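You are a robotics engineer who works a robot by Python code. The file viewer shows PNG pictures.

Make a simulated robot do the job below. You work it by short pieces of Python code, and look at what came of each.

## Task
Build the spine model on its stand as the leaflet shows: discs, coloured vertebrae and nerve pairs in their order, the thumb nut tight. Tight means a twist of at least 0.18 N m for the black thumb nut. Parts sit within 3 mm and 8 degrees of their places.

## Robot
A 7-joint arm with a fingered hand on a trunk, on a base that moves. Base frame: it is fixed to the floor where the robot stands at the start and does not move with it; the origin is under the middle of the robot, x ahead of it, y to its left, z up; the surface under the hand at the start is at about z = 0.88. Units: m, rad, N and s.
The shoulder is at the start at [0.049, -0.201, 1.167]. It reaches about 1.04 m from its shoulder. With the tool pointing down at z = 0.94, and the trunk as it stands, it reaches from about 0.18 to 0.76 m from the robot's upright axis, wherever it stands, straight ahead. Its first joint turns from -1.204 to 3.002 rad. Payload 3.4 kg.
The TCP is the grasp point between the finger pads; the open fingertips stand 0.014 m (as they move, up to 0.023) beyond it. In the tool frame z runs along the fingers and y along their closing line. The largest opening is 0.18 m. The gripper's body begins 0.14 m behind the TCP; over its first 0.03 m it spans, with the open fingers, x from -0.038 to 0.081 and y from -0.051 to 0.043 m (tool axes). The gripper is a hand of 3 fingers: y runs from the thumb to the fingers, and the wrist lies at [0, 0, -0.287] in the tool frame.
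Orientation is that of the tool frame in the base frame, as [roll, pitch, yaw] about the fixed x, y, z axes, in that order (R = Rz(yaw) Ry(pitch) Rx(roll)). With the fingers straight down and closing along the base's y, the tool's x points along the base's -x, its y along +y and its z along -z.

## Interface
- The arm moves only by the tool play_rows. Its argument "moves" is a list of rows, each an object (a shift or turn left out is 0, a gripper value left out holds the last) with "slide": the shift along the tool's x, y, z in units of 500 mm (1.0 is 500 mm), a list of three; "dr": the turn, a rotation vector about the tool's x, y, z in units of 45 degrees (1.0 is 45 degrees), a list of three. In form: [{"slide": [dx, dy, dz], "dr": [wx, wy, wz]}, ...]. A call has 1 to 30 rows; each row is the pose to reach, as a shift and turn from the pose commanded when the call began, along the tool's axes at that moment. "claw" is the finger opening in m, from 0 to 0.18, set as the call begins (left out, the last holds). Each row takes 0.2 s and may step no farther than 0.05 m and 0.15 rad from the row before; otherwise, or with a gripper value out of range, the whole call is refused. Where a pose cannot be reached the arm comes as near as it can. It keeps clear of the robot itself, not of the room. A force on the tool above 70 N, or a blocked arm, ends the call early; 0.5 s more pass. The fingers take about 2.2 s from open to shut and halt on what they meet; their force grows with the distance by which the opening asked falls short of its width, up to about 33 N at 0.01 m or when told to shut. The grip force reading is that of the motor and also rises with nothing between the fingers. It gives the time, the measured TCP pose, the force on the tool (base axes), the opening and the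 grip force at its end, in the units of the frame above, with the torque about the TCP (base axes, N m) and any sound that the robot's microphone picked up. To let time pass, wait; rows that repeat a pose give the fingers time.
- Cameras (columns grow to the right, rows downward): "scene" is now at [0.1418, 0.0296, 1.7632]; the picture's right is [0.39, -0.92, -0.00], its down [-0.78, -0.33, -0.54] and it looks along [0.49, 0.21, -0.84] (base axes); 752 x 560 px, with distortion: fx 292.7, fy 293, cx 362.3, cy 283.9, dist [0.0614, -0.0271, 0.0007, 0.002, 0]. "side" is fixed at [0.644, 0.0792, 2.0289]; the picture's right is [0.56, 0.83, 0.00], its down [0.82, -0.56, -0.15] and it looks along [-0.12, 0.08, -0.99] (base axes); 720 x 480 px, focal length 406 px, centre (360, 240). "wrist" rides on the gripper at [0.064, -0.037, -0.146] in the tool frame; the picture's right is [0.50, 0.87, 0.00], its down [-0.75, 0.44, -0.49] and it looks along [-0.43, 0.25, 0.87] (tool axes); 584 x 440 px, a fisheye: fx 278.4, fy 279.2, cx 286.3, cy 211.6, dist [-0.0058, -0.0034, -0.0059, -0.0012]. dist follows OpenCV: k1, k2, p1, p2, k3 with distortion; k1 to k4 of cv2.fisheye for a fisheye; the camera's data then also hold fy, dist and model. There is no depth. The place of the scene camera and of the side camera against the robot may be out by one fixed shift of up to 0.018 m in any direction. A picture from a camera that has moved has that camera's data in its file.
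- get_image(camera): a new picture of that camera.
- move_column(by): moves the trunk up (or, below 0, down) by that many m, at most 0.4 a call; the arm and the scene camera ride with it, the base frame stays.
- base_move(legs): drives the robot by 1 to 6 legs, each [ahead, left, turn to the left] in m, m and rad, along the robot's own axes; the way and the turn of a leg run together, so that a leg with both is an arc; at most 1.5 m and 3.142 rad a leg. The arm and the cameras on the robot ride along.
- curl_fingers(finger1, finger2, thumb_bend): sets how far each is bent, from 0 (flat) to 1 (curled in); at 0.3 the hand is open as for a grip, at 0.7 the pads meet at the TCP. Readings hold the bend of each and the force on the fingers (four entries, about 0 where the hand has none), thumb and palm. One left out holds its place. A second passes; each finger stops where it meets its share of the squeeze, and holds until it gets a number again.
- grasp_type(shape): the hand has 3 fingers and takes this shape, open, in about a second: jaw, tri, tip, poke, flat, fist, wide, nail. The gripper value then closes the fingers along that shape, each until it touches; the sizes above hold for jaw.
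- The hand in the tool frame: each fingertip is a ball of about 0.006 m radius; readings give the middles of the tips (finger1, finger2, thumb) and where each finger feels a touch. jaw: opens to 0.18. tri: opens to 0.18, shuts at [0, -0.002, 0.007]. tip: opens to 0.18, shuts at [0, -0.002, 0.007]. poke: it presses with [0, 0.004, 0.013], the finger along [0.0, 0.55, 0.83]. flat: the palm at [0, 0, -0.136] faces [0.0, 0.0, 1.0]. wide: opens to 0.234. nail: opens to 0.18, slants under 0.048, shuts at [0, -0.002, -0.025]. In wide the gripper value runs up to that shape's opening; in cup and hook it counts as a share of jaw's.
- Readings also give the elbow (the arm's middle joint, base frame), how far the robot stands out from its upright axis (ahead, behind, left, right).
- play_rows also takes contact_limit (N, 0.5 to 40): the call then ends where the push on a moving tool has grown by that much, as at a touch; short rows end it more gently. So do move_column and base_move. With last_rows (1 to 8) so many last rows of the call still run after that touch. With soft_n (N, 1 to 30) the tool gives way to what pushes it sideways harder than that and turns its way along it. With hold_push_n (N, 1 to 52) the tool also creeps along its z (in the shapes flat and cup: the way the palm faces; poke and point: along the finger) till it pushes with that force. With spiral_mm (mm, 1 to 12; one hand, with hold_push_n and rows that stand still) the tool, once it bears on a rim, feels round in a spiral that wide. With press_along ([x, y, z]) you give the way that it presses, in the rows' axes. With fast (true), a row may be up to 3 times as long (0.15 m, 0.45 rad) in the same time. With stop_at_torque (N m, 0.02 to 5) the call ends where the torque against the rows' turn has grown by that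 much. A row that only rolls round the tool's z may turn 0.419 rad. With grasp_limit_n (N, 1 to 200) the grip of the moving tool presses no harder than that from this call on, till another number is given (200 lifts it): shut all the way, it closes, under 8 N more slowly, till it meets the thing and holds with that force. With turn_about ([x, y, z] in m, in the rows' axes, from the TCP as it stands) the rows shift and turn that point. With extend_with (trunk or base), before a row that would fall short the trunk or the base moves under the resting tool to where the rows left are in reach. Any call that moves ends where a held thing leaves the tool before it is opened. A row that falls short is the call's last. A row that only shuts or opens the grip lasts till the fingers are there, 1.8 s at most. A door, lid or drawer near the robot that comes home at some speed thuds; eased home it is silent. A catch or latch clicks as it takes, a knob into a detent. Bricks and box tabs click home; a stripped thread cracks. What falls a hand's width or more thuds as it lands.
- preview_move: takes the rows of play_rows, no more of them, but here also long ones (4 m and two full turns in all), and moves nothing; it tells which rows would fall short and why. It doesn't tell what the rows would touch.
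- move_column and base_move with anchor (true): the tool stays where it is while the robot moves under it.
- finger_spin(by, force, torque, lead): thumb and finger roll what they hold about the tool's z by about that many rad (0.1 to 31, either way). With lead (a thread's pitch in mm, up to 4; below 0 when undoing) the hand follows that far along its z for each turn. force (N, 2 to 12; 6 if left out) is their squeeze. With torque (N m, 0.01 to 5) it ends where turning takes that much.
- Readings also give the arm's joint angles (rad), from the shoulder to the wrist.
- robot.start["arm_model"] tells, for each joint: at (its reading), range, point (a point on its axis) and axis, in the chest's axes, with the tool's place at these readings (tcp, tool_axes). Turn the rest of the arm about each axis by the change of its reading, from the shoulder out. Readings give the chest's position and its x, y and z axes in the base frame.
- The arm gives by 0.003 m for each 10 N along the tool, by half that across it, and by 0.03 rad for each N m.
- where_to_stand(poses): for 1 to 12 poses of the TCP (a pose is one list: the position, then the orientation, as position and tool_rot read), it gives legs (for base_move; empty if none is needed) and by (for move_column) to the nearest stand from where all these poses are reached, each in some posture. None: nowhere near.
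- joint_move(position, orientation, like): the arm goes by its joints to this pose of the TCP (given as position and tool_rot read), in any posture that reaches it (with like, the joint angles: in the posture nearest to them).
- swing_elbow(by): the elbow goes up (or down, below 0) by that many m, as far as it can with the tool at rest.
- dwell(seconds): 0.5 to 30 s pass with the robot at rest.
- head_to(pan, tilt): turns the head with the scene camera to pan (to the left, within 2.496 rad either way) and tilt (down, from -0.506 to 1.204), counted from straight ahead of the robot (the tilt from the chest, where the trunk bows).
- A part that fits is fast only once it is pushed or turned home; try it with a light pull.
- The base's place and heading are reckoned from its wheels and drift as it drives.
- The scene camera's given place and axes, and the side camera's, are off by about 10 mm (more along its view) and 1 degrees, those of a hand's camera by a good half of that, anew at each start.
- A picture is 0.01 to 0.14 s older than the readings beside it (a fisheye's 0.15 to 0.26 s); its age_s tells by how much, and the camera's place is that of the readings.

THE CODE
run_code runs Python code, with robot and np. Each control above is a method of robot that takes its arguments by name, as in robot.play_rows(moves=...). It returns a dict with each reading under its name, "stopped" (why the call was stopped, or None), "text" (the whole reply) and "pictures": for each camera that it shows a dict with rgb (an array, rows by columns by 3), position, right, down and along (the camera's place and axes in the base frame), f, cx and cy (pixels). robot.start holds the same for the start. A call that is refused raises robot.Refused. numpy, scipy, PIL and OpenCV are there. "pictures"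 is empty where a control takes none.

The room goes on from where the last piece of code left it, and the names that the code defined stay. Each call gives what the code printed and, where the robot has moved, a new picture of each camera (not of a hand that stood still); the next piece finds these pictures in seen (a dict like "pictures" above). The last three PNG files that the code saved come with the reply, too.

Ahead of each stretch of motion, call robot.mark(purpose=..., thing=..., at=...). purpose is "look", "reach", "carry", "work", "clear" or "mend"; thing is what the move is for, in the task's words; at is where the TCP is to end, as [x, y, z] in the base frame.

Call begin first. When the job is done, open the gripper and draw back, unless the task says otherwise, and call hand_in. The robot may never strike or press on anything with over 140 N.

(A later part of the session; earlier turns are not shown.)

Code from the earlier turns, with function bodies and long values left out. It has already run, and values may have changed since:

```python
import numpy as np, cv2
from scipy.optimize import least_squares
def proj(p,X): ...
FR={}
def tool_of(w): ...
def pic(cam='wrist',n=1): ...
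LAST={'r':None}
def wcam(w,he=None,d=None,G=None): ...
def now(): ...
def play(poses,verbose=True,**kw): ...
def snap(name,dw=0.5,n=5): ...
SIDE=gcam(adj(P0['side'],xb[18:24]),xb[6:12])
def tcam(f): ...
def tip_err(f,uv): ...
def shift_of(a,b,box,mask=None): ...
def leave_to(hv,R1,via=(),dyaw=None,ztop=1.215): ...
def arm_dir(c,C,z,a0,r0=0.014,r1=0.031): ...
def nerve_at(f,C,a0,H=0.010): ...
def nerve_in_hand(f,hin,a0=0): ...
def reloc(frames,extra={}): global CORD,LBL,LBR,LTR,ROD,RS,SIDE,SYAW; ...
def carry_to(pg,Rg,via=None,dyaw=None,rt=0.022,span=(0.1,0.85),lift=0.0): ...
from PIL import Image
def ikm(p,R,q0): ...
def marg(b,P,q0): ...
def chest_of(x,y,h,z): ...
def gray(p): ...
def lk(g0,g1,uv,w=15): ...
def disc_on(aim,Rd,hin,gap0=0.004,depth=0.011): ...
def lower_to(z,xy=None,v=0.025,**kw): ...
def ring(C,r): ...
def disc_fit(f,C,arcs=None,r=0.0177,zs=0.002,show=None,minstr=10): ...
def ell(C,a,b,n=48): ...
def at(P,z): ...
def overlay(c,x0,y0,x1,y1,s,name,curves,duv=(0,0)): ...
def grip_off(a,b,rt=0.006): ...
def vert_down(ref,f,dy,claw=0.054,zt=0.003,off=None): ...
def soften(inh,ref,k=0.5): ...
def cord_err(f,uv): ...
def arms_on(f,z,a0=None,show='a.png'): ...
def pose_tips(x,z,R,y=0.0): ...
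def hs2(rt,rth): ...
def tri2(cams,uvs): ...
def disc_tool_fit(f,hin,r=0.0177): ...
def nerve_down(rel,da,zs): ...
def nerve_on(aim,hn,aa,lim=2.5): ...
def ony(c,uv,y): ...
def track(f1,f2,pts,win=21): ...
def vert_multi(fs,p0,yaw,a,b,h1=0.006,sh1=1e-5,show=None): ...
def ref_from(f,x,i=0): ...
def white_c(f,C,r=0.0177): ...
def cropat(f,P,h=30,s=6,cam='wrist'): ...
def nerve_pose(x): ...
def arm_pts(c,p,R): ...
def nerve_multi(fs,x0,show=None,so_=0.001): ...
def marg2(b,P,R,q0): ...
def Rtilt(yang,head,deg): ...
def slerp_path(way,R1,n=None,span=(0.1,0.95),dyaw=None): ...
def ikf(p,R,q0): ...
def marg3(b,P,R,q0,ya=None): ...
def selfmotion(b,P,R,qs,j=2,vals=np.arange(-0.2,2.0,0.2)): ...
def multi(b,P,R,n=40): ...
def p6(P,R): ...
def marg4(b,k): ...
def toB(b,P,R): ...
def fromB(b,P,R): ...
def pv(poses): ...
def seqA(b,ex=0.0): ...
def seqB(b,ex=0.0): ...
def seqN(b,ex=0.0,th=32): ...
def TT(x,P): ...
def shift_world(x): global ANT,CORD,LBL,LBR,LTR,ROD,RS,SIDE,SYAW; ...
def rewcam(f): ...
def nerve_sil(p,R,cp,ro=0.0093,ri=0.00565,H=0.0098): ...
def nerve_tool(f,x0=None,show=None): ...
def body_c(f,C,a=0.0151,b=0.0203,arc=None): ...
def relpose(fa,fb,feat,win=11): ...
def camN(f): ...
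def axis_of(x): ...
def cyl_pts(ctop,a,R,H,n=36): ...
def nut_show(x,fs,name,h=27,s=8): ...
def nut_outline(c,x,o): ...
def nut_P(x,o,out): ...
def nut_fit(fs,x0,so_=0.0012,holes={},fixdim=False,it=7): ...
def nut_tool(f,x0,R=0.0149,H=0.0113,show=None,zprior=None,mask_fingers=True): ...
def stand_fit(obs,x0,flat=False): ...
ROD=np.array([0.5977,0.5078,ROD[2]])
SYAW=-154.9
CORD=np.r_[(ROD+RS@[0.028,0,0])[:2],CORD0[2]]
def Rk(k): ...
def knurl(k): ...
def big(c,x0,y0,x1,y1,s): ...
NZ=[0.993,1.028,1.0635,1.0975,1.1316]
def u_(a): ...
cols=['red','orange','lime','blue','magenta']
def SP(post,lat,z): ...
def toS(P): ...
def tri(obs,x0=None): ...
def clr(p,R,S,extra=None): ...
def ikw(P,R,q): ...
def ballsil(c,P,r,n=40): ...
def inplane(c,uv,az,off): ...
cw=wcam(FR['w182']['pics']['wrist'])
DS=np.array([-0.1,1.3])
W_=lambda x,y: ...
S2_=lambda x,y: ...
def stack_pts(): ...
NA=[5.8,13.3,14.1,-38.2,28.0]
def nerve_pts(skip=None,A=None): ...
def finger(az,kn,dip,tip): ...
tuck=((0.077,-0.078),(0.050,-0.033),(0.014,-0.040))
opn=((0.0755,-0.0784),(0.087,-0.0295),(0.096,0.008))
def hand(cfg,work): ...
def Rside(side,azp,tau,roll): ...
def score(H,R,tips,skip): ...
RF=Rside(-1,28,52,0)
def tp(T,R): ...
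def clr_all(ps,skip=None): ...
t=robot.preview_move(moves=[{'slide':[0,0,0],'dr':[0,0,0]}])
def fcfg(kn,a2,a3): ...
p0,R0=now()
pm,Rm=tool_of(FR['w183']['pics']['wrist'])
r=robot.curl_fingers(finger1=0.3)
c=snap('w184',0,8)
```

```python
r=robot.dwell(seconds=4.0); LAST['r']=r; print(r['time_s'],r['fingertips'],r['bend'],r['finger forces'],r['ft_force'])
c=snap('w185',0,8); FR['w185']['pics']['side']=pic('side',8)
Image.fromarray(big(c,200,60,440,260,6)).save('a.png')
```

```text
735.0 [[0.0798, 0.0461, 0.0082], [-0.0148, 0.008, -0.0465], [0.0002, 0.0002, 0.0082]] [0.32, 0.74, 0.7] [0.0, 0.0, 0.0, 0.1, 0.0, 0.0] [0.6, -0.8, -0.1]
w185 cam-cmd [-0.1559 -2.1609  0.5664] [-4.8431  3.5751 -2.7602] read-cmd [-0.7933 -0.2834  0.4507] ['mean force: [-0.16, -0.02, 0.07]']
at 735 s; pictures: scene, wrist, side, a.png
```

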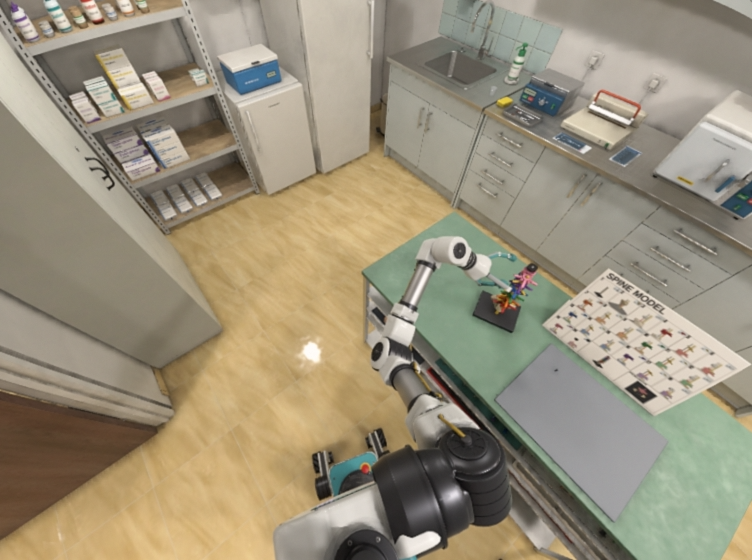

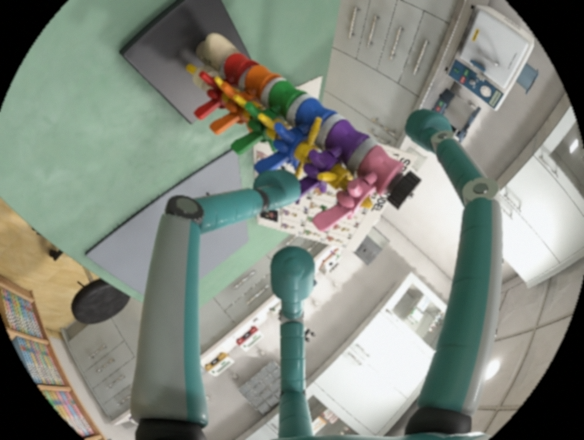

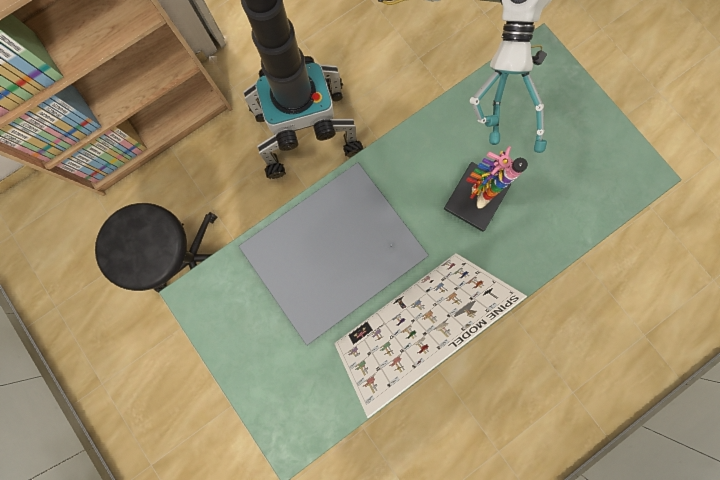

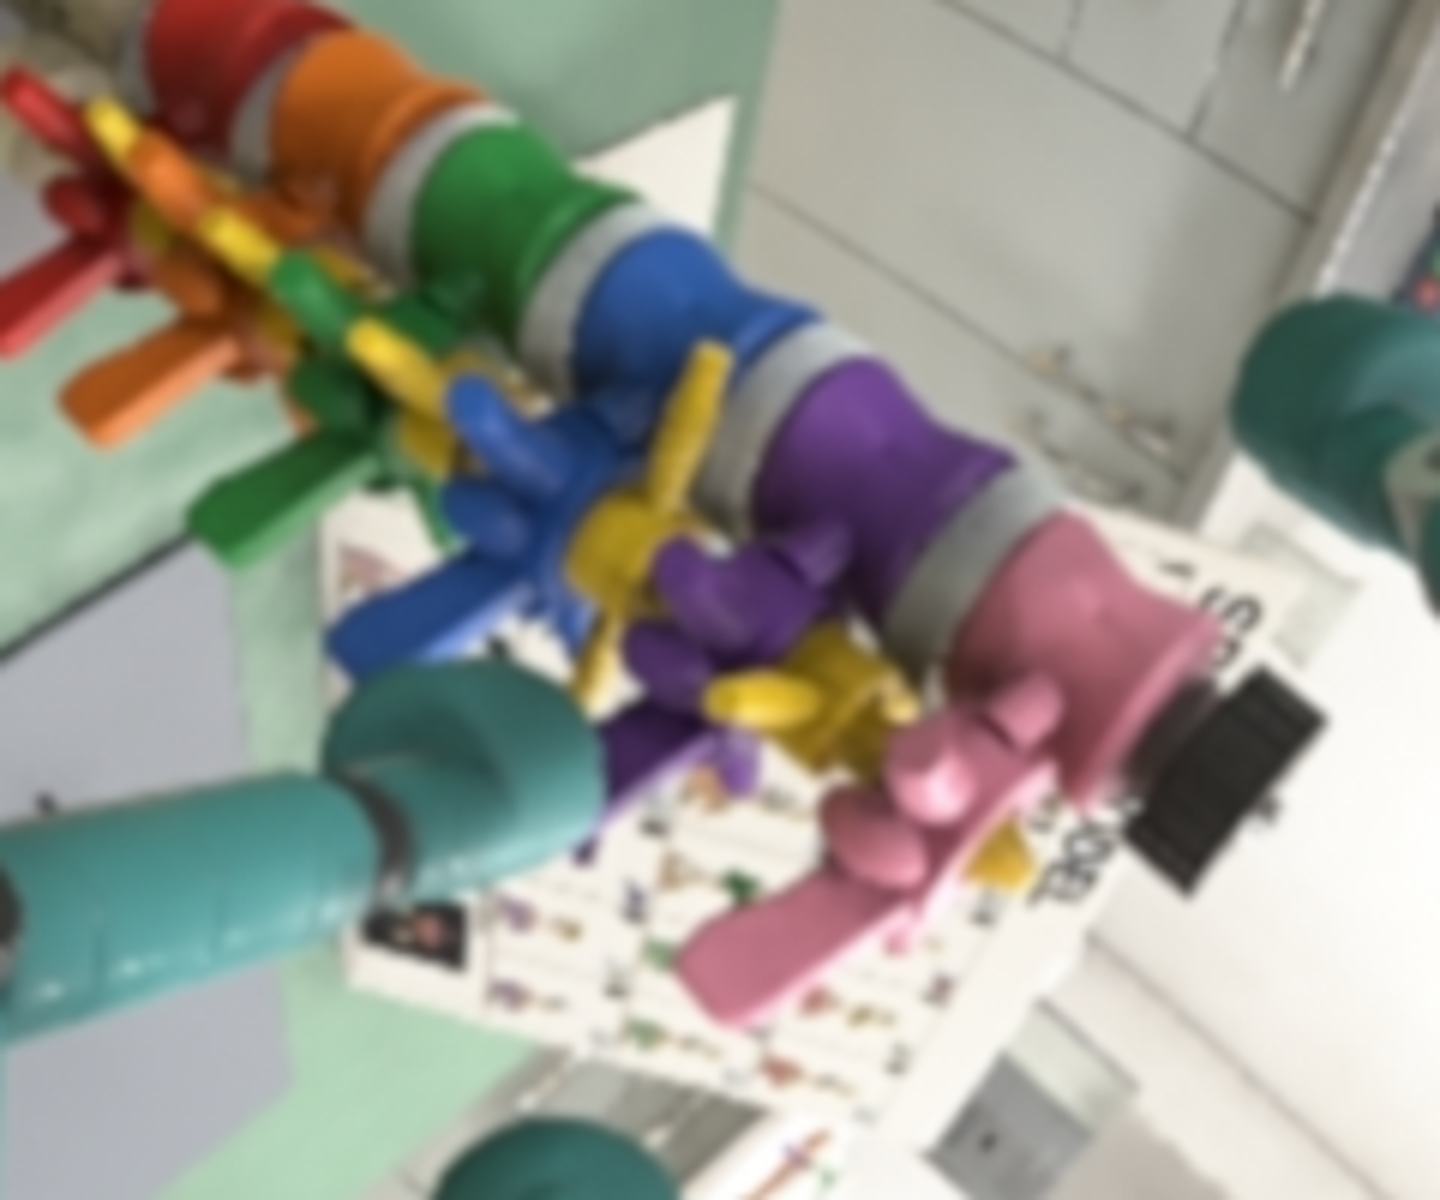

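```python
c=wcam(FR['w185']['pics']['wrist']); X_=lambda x,y:np.array([200+x/6-.5,60+y/6-.5])
for nm,w,w2 in (('red',W_(160,230),X_(18,88)),('orange',W_(285,335),X_(148,155)),('green',W_(412,478),X_(292,278)),('blue',W_(565,630),X_(467,398)),('purple',W_(765,822),X_(680,567)),
                ('n1',W_(265,265),X_(100,113)),('n2',W_(365,412),X_(212,226)),('n3',W_(495,555),X_(363,336)),('n4',W_(947,545),X_(712,355)),('n5',W_(825,1020),X_(725,700))):
    P,e=tri([(cw,w),(c,w2)]); s=toS(P); print(nm,s.round(4),e.round(1),'ang %.1f L %.1f'%(np.degrees(np.arctan2(s[0],-s[1])),np.hypot(s[0],s[1])*1e3))
TIP=np.array([0,0.0002,0.0082])
pm,Rm=tool_of(FR['w185']['pics']['wrist'])
cur=[]
for z,col,a in zip(NZ,cols,NA): cur.append(([SP(0,0,z)+t*u_(SYAW+90+a) for t in np.linspace(-0.035,0.035,29)],col))
cur.append(([ROD,CORD],'cyan')); cur.append((ell(SP(-0.028,0,1.185),0.015,0.015,40),'cyan'))
cur.append((ballsil(c,pm+Rm@TIP,0.006),'red'))
overlay(c,235,95,435,235,7,'a.png',cur)
print('tip',toS(pm+Rm@TIP))
```

```text
red [ 0.0097 -0.0423  0.985 ] [-0.   1.   0.  -0.7] ang 13.0 L 43.4
orange [ 0.0073 -0.0407  1.017 ] [ 0.  -0.1 -0.   0.1] ang 10.1 L 41.4
green [ 0.009  -0.0396  1.0524] [-0.1  0.7  0.1 -0.5] ang 12.8 L 40.7
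blue [ 0.0084 -0.0401  1.0862] [-0.1  0.3  0.1 -0.3] ang 11.8 L 41.0
purple [ 0.0082 -0.0395  1.1215] [-0.3  1.3  0.3 -1. ] ang 11.7 L 40.3
n1 [ 0.0041 -0.0358  0.9961] [-0.   0.8  0.  -0.6] ang 6.6 L 36.0
n2 [ 0.008  -0.0337  1.0293] [-0.1  0.9  0.1 -0.7] ang 13.3 L 34.6
n3 [ 0.0085 -0.0347  1.0641] [-0.1  0.6  0.1 -0.5] ang 13.7 L 35.7
n4 [-0.0205 -0.0263  1.098 ] [-0.2  1.3  0.2 -1. ] ang -37.9 L 33.3
n5 [ 0.0152 -0.0311  1.1335] [-0.3  0.8  0.2 -0.7] ang 26.0 L 34.6
tip [ 0.0395 -0.0449  1.1326]
at 735 s; pictures: a.png
```

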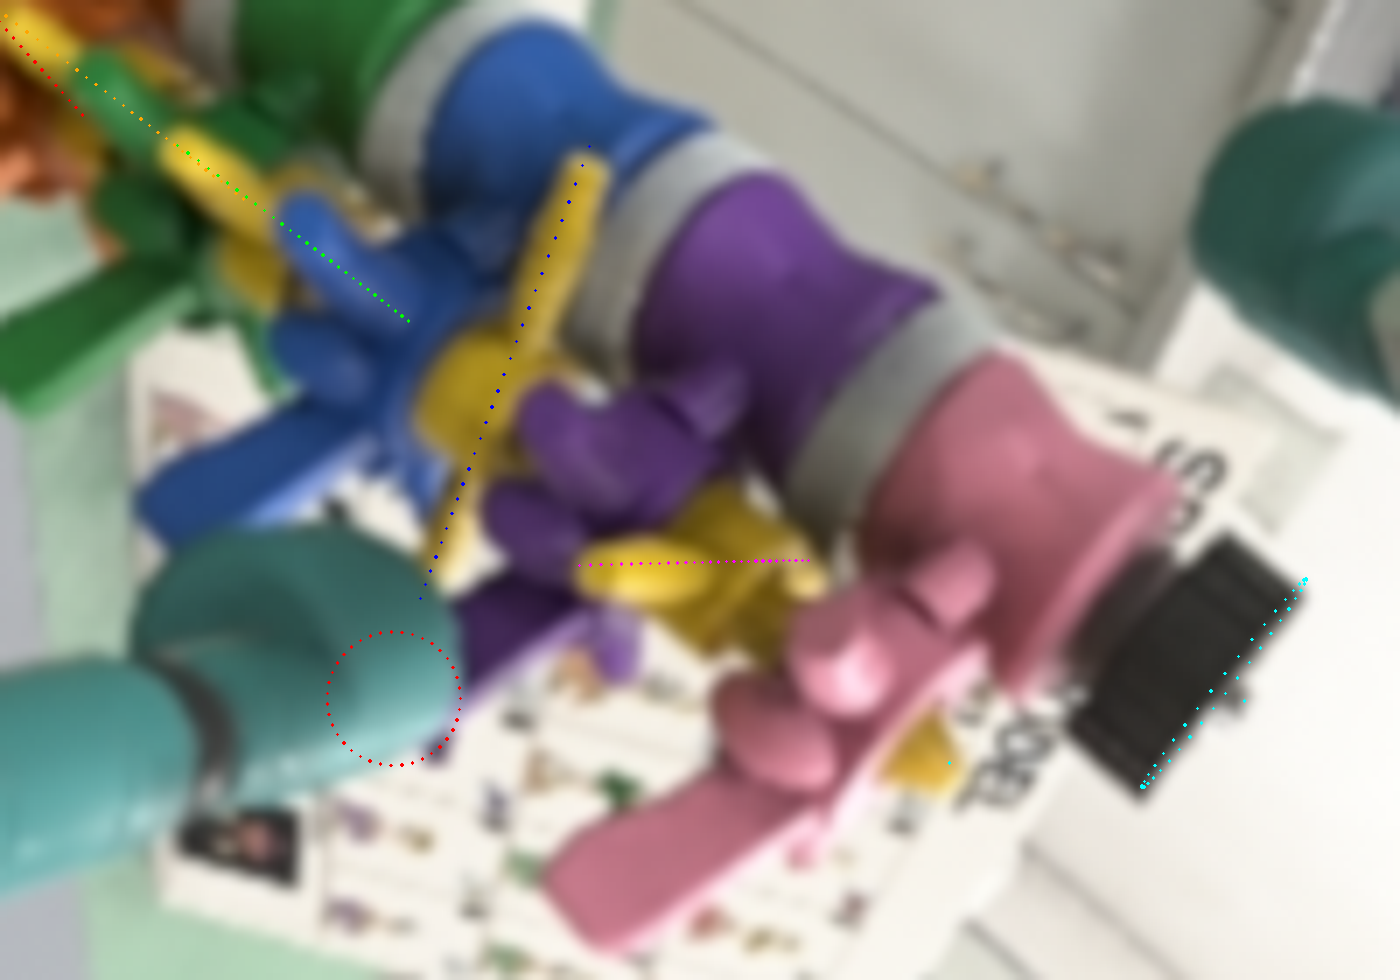

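```python
from scipy.spatial import ConvexHull
def pad_cloud(tip,az,a3,x):
    w,t,o,a,l,b=x; e=u_(az); W=u_(az+90); z=np.array([0,0,1.]); d=e*np.sin(np.radians(a3))+z*np.cos(np.radians(a3)); n=e*np.cos(np.radians(a3))-z*np.sin(np.radians(a3))
    th=np.linspace(0,2*np.pi,48,endpoint=False); ring=np.cos(th)[:,None]*W*w+np.sin(th)[:,None]*n*t; C=tip+o*n
    return np.vstack([C-b*d+ring]+[C-a*d+l*np.sin(f)*d+ring*np.cos(f) for f in np.linspace(0,np.pi/2,10)])
def hullpts(c,P):
    u=proj(c,P); H=ConvexHull(u); Q=P[H.vertices]; Q=np.r_[Q,Q[:1]]; return np.vstack([np.linspace(a,b,max(2,int(np.linalg.norm(a-b)/0.0012)),endpoint=False) for a,b in zip(Q[:-1],Q[1:])])
V=[('w181',0,30,-39),('w181',1,150,-39),('w181',2,270,-39),('w183',0,30,-62),('w185',2,270,-14),('w185',0,30,10),('w164',2,270,13),('w184',0,30,-40)]
def showpad(x,V,name='a.png'):
    ims=[]
    for f,i,az,a3 in V:
        c=tcam(f); T=np.array(FR[f]['r']['fingertips'][i]); P=pad_cloud(T,az,a3,x); u0=proj(c,P).mean(0).astype(int)
        overlay(c,u0[0]-38,u0[1]-38,u0[0]+38,u0[1]+38,6,'t.png',[(hullpts(c,P),'red'),(ballsil(c,T,0.006,20),'yellow')]); ims.append(np.array(Image.open('t.png')))
    Image.fromarray(np.vstack([np.hstack(ims[:4]),np.hstack(ims[4:8])])).save(name)
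showpad([0.0108,0.0095,0.004,0.003,0.008,0.018],V)
import os; os.remove('t.png')
```

```text
at 735 s; pictures: a.png
```

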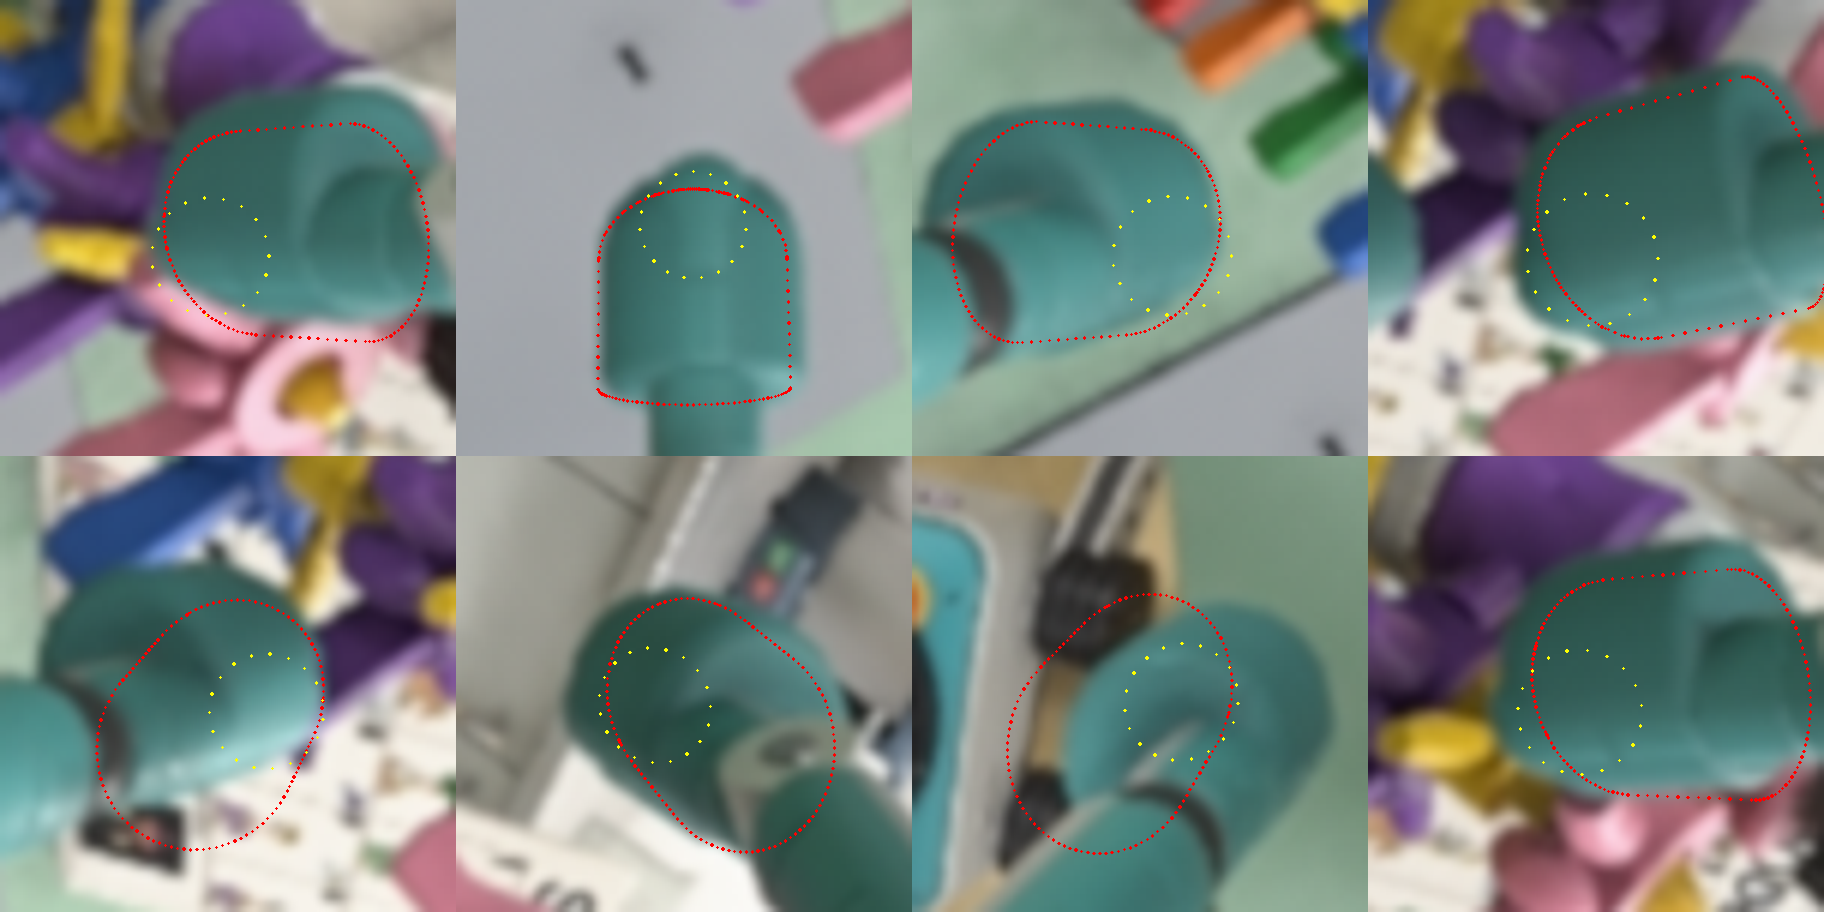

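```python
from scipy import ndimage as ndi
import cv2
V=[('w181',0,30,-39),('w181',1,150,-39),('w181',2,270,-39),('w183',0,30,-62),('w185',2,270,-42),('w185',0,30,10),('w175',2,270,-39),('w184',0,30,-40)]
SDF={}
for f in {v[0] for v in V}:
    A_=cv2.resize(FR[f]['pics']['wrist']['rgb'].astype('float32'),None,fx=4,fy=4,interpolation=cv2.INTER_CUBIC); r_,g_,b_=A_[...,0],A_[...,1],A_[...,2]
    m=((g_-r_)>0.24*g_)&((b_-r_)>0.2*g_)&(b_<1.12*g_)&(b_>0.75*g_); m=ndi.binary_fill_holes(ndi.binary_opening(m,iterations=2)) if 0 else ndi.binary_opening(m,iterations=2)
    SDF[f]=(ndi.distance_transform_edt(~m)-ndi.distance_transform_edt(m))/4
dirs=np.array([[np.cos(a),np.sin(a)] for a in np.radians(np.arange(0,360,8))])
def padres(y,W=None):
    o=[]
    for k,(f,i,az,a3) in enumerate(V):
        c=tcam(f); v=y[6+4*k:10+4*k]; T=np.array(FR[f]['r']['fingertips'][i])+v[0]*u_(az)+[0,0,v[1]]+v[3]*u_(az+90)
        u=np.r_[proj(c,pad_cloud(T,az,a3+v[2]*1e3,y[:6])),proj(c,np.array(ballsil(c,T,0.006,24)))]; s=u@dirs.T; w=np.exp((s-s.max(0))/0.05); e=(w.T@u)/w.sum(0)[:,None]
        o.append(ndi.map_coordinates(SDF[f],[(e[:,1]+.5)*4-.5,(e[:,0]+.5)*4-.5],order=1)/0.5); o.append(v/[0.0012,0.0012,0.008,0.0008])
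    return np.concatenate(o)
y=np.r_[0.011,0.010,0.005,0.001,0.008,0.016,np.zeros(4*len(V))]
for fs in (4,2,1): y=least_squares(padres,y,loss='cauchy',f_scale=fs,x_scale=1e-3,max_nfev=25).x
print(np.round(y[:6]*1e3,1)); print(np.round(y[6:].reshape(-1,4)*1e3,1)); PADX=y.copy()
ims=[]
for k,(f,i,az,a3) in enumerate(V):
    c=tcam(f); v=y[6+4*k:10+4*k]; T=np.array(FR[f]['r']['fingertips'][i])+v[0]*u_(az)+[0,0,v[1]]+v[3]*u_(az+90); P=pad_cloud(T,az,a3+v[2]*1e3,y[:6]); u0=proj(c,P).mean(0).astype(int)
    overlay(c,u0[0]-38,u0[1]-38,u0[0]+38,u0[1]+38,6,'a.png',[(hullpts(c,P),'red'),(ballsil(c,T,0.006,20),'yellow')]); ims.append(np.array(Image.open('a.png')))
Image.fromarray(np.vstack([np.hstack(ims[:4]),np.hstack(ims[4:8])])).save('a.png')
print('thumb knuckle',inplane(tcam('w185'),(185,206),270,.009))
```

```text
[10.2 10.7  4.9  0.8  6.5 18.3]
[[  1.6   0.1   1.7  -2.4]
 [ -3.2  -2.5  -1.1  -0.8]
 [  1.3   4.1   3.   -0.5]
 [ -0.6  -3.7  -4.3  -1.9]
 [ -1.2  11.6   4.5  -2.4]
 [ -0.9   5.5 -12.2   1. ]
 [  0.2   4.9   2.7  -0.1]
 [ -1.5  -1.7  -8.8  -2.2]]
thumb knuckle [ 50.2 -67.2]
at 735 s; pictures: a.png
```

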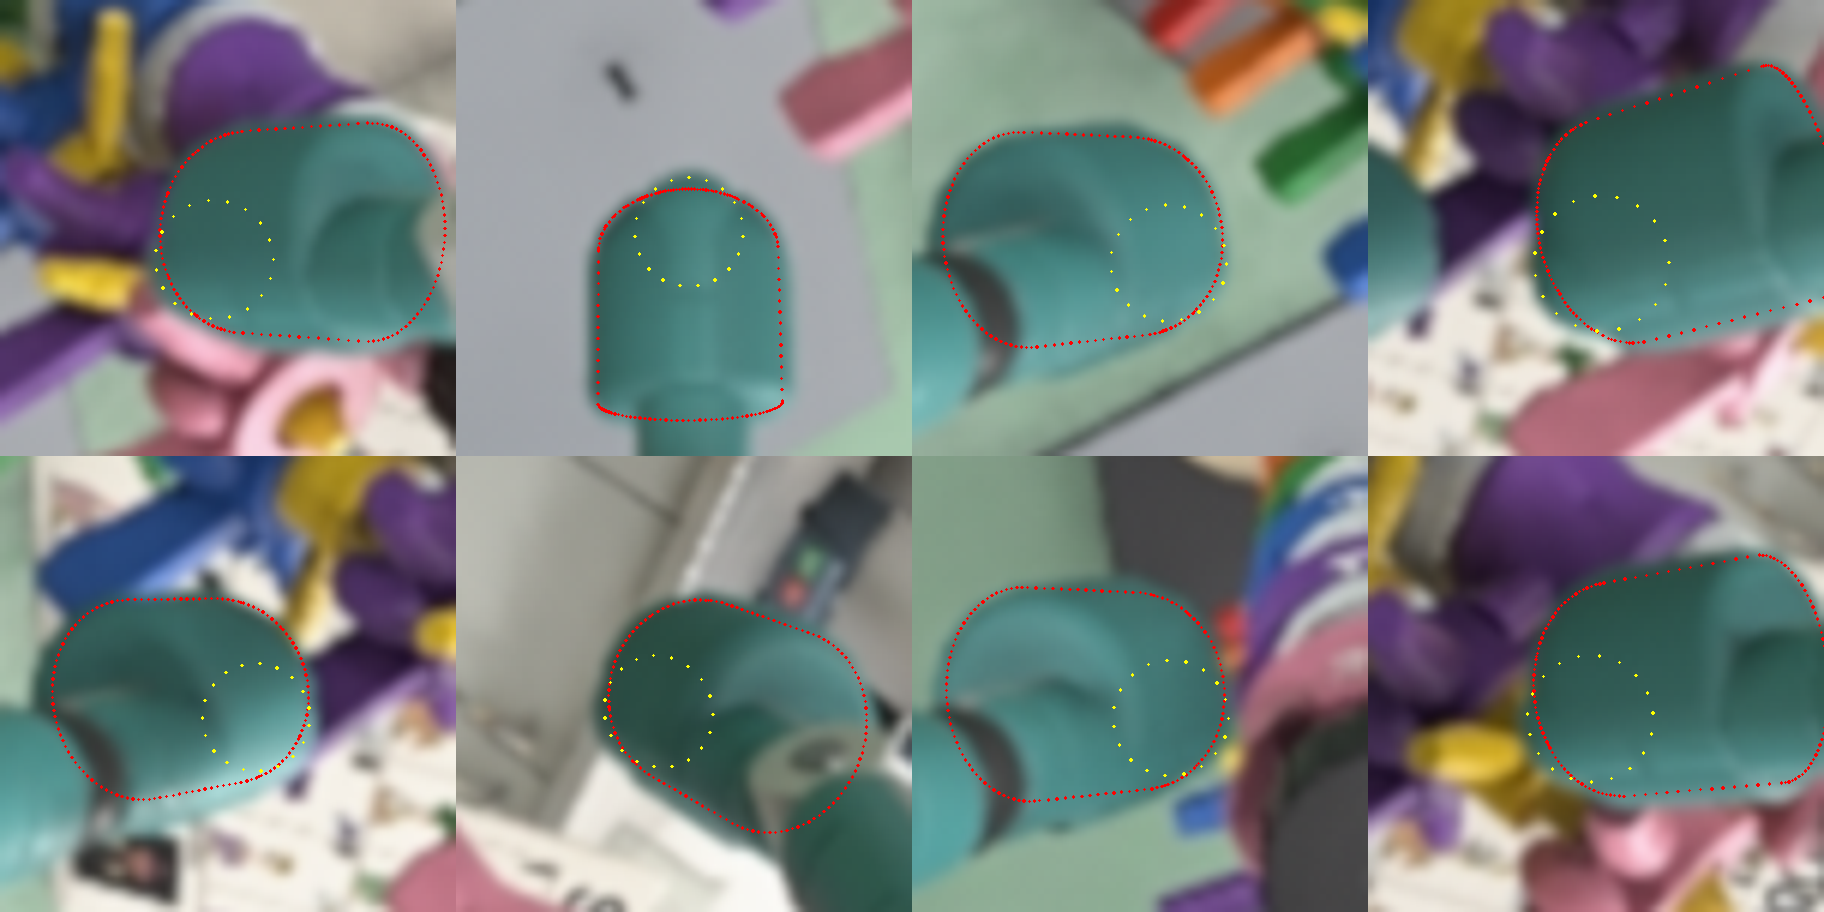

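```python
pk=((0.050,-0.067),(0.024,-0.0225),(0.0,0.008)); HP=hand((opn,tuck,pk),270)
def armpos(side,th,rho,d,z):
    t=np.radians(th); return SP(rho*np.sin(t)+d*np.cos(t),side*(rho*np.cos(t)-d*np.sin(t)),z)
def tipnow(f):
    pm,Rm=tool_of(FR[f]['pics']['wrist']); return pm+Rm@TIP
def tipoff(f): p,R=FR[f]['cmd']; return tipnow(f)-(p+R@TIP)
off=tipoff('w185'); print(off)
T0=tipnow('w185'); z=1.138
A_=armpos(-1,26,0.031,0.016,z); B_=armpos(-1,14,0.031,0.013,z)
T=[T0*(1-s)+A_*s for s in (0.3,0.7,1)]+[A_*(1-s)+B_*s for s in np.linspace(0,1,5)[1:]]
ps=[tp(t-off,RF) for t in T]; print(toS(np.array(T)).round(4)); print(clr_all([tp(t,RF) for t in T],4))
robot.mark(purpose='mend',thing='top nerve pair, turned while the nut was spun',at=list(np.round(tp(armpos(-1,0,0.031,0.009,z),RF)[0],4)))
r=play(ps,contact_limit=2.5)
c=snap('w186',0,8); FR['w186']['pics']['side']=pic('side',8); print(toS(tipnow('w186')),r['fingertips'])
def view(f,i,name='a.png',side=-1):
    c=wcam(FR[f]['pics']['wrist']); cur=[]
    for z,col in zip(NZ,cols):
        cur.append(([SP(0,side*t,z+0.0008) for t in np.linspace(0.01,0.0345,12)],col))
        cur.append(([SP(0,0,z+0.0008)+side*0.0345*u_(SYAW+90+a) for a in np.arange(-40,41,10)],col))
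    cur.append((ballsil(c,tipnow(f),0.007),'white')); cur.append(([ROD,CORD],'cyan'))
    u0=proj(c,SP(0.005,side*0.02,NZ[i]))[0].astype(int); overlay(c,u0[0]-70,u0[1]-55,u0[0]+70,u0[1]+55,9,name,cur); print('crop origin',u0[0]-70,u0[1]-55)
def sview(f,name='b.png'):
    cs=dict(SIDE); cs['rgb']=FR[f]['pics']['side']['rgb']; cur=[]
    for z,col in zip(NZ,cols): cur.append(([SP(0,0,z)+0.034*u_(SYAW+90+a) for a in np.arange(-40,41,10)],col)); cur.append(([SP(0,t,z) for t in np.linspace(0.02,0.034,8)],col))
    overlay(cs,465,135,535,210,14,name,cur,duv=DS)
view('w186',4); sview('w186')
```

```text
[-0.0002 -0.0022  0.0006]
[[ 0.0361 -0.0377  1.1342]
 [ 0.0314 -0.0281  1.1364]
 [ 0.028  -0.0208  1.138 ]
 [ 0.026  -0.0224  1.138 ]
 [ 0.024  -0.0239  1.138 ]
 [ 0.0221 -0.0254  1.138 ]
 [ 0.0201 -0.0269  1.138 ]]
(0.0081, array([0.   , 0.   , 0.008]), array([ 0.013, -0.011,  1.128]))
t 737.4 stop: None | p [0.5368 0.517  1.1411] yang -36.6 z [ 0.6311 -0.474  -0.6141] F [-0.1, 0.4, 0.5] M [-0.01, 0.03, 0.0] gap 0.0816 ff 0.0 [0.0, 0.1, 0.1, 0.1, 0.1, 0.1] q [0.829, -0.024, 0.768, 1.41, -1.379, -1.47, 0.937]
w186 cam-cmd [ 0.5417 -2.2272  0.5028] [-4.9155  2.1428  1.2513] read-cmd [-0.8231 -0.9338 -1.224 ] []
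[ 0.0195 -0.0266  1.1379] [[0.0839, 0.048, 0.0061], [-0.0148, 0.008, -0.0465], [0.0002, 0.0002, 0.0082]]
crop origin 231 120
at 737 s; pictures: scene, wrist, side, a.png, b.png
```

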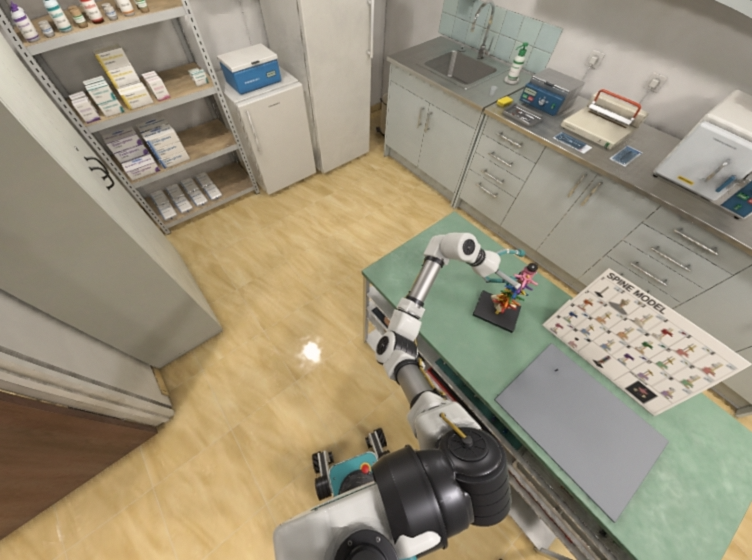

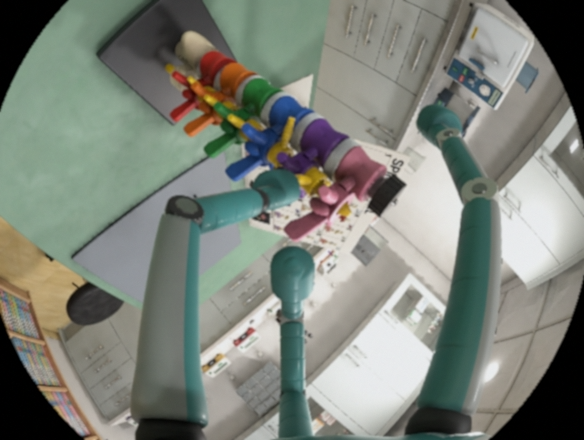

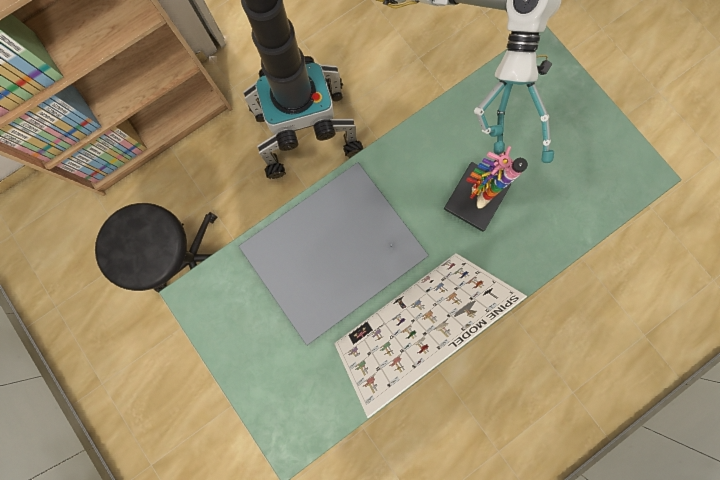

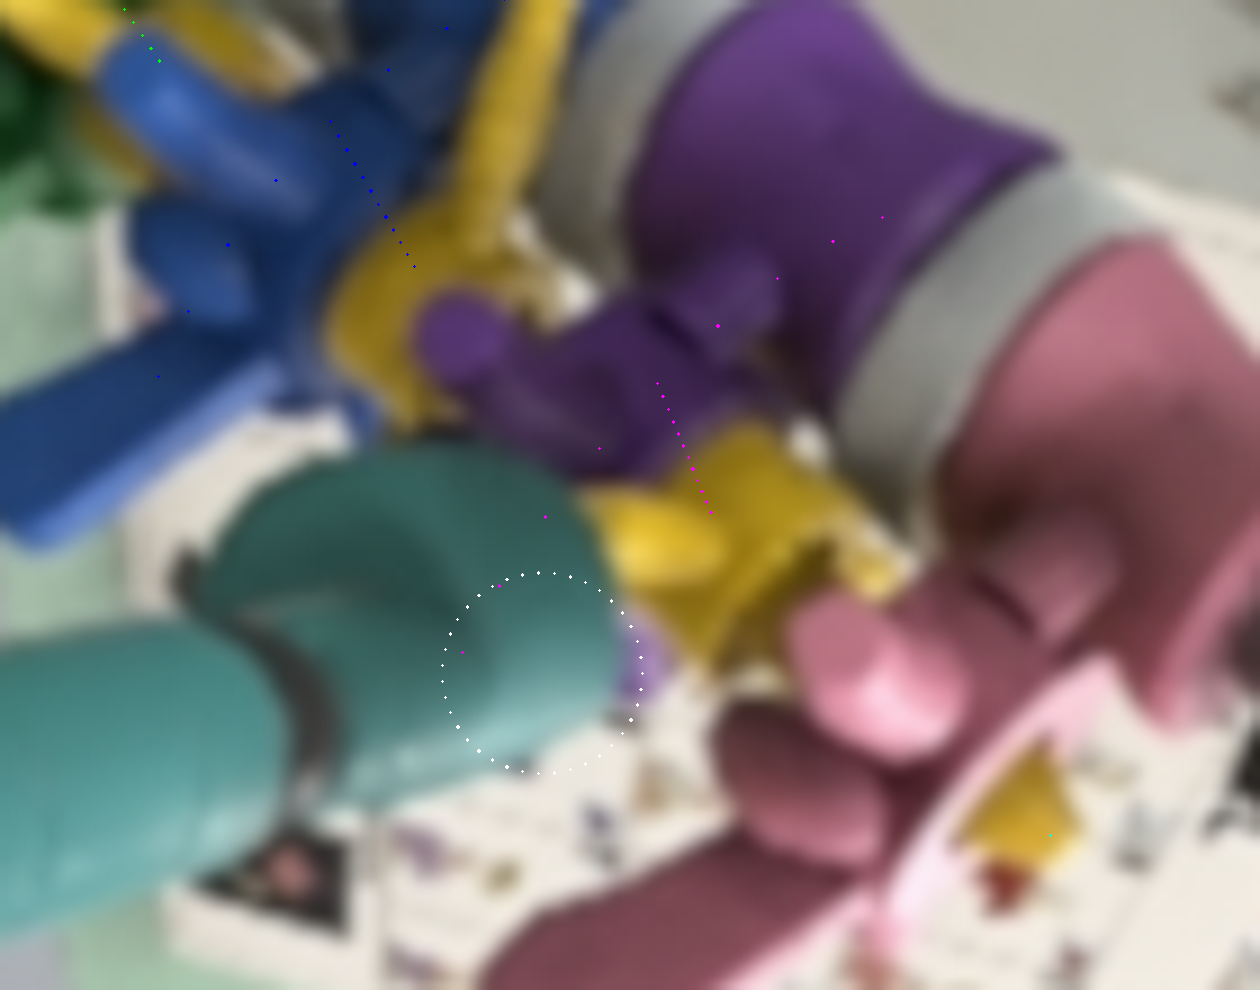

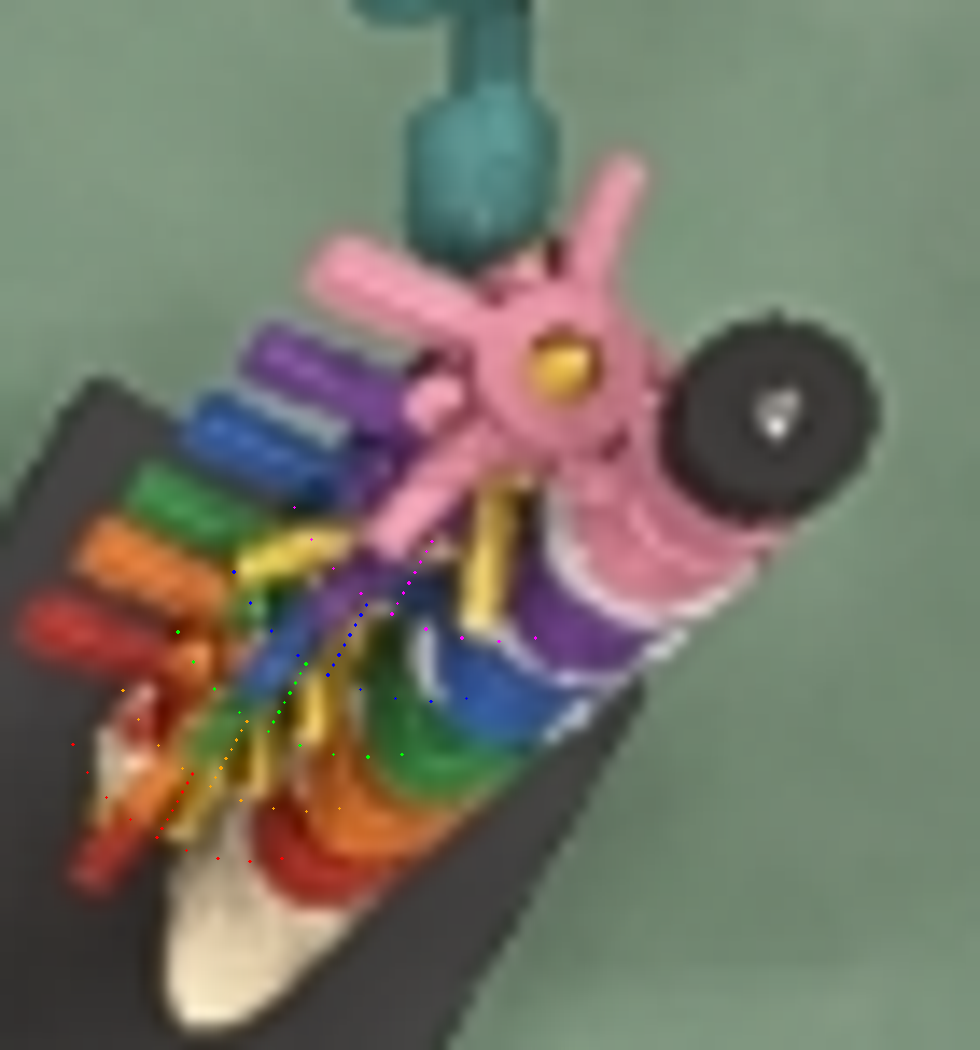

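```python
off=tipoff('w186'); z=1.1375
T=[armpos(-1,th,0.031,0.0082,z) for th in (18,14,10,6.5,3.5,1.5,0.3)]
ps=[tp(t-off,RF) for t in T]
r=play(ps,contact_limit=2.5)
c=snap('w187',0,8); FR['w187']['pics']['side']=pic('side',8); print(toS(tipnow('w187')),r['fingertips'])
view('w187',4); sview('w187')
```

```text
t 739.4 stop: None | p [0.5465 0.5252 1.1416] yang -36.6 z [ 0.6311 -0.474  -0.6141] F [-0.5, 0.5, 0.2] M [-0.05, 0.0, 0.02] gap 0.0816 ff 0.0 [0.0, 0.1, 0.0, 0.1, 0.1, 0.0] q [0.846, -0.007, 0.766, 1.36, -1.379, -1.468, 0.963]
w187 cam-cmd [ 0.1137 -1.9227  1.3516] [-4.4243  1.1723 -2.2551] read-cmd [ 0.6623 -1.4069 -0.2798] []
[ 0.0086 -0.0314  1.1384] [[0.0839, 0.048, 0.0061], [-0.0148, 0.008, -0.0465], [0.0002, 0.0002, 0.0082]]
crop origin 221 134
at 739 s; pictures: scene, wrist, side, a.png, b.png
```

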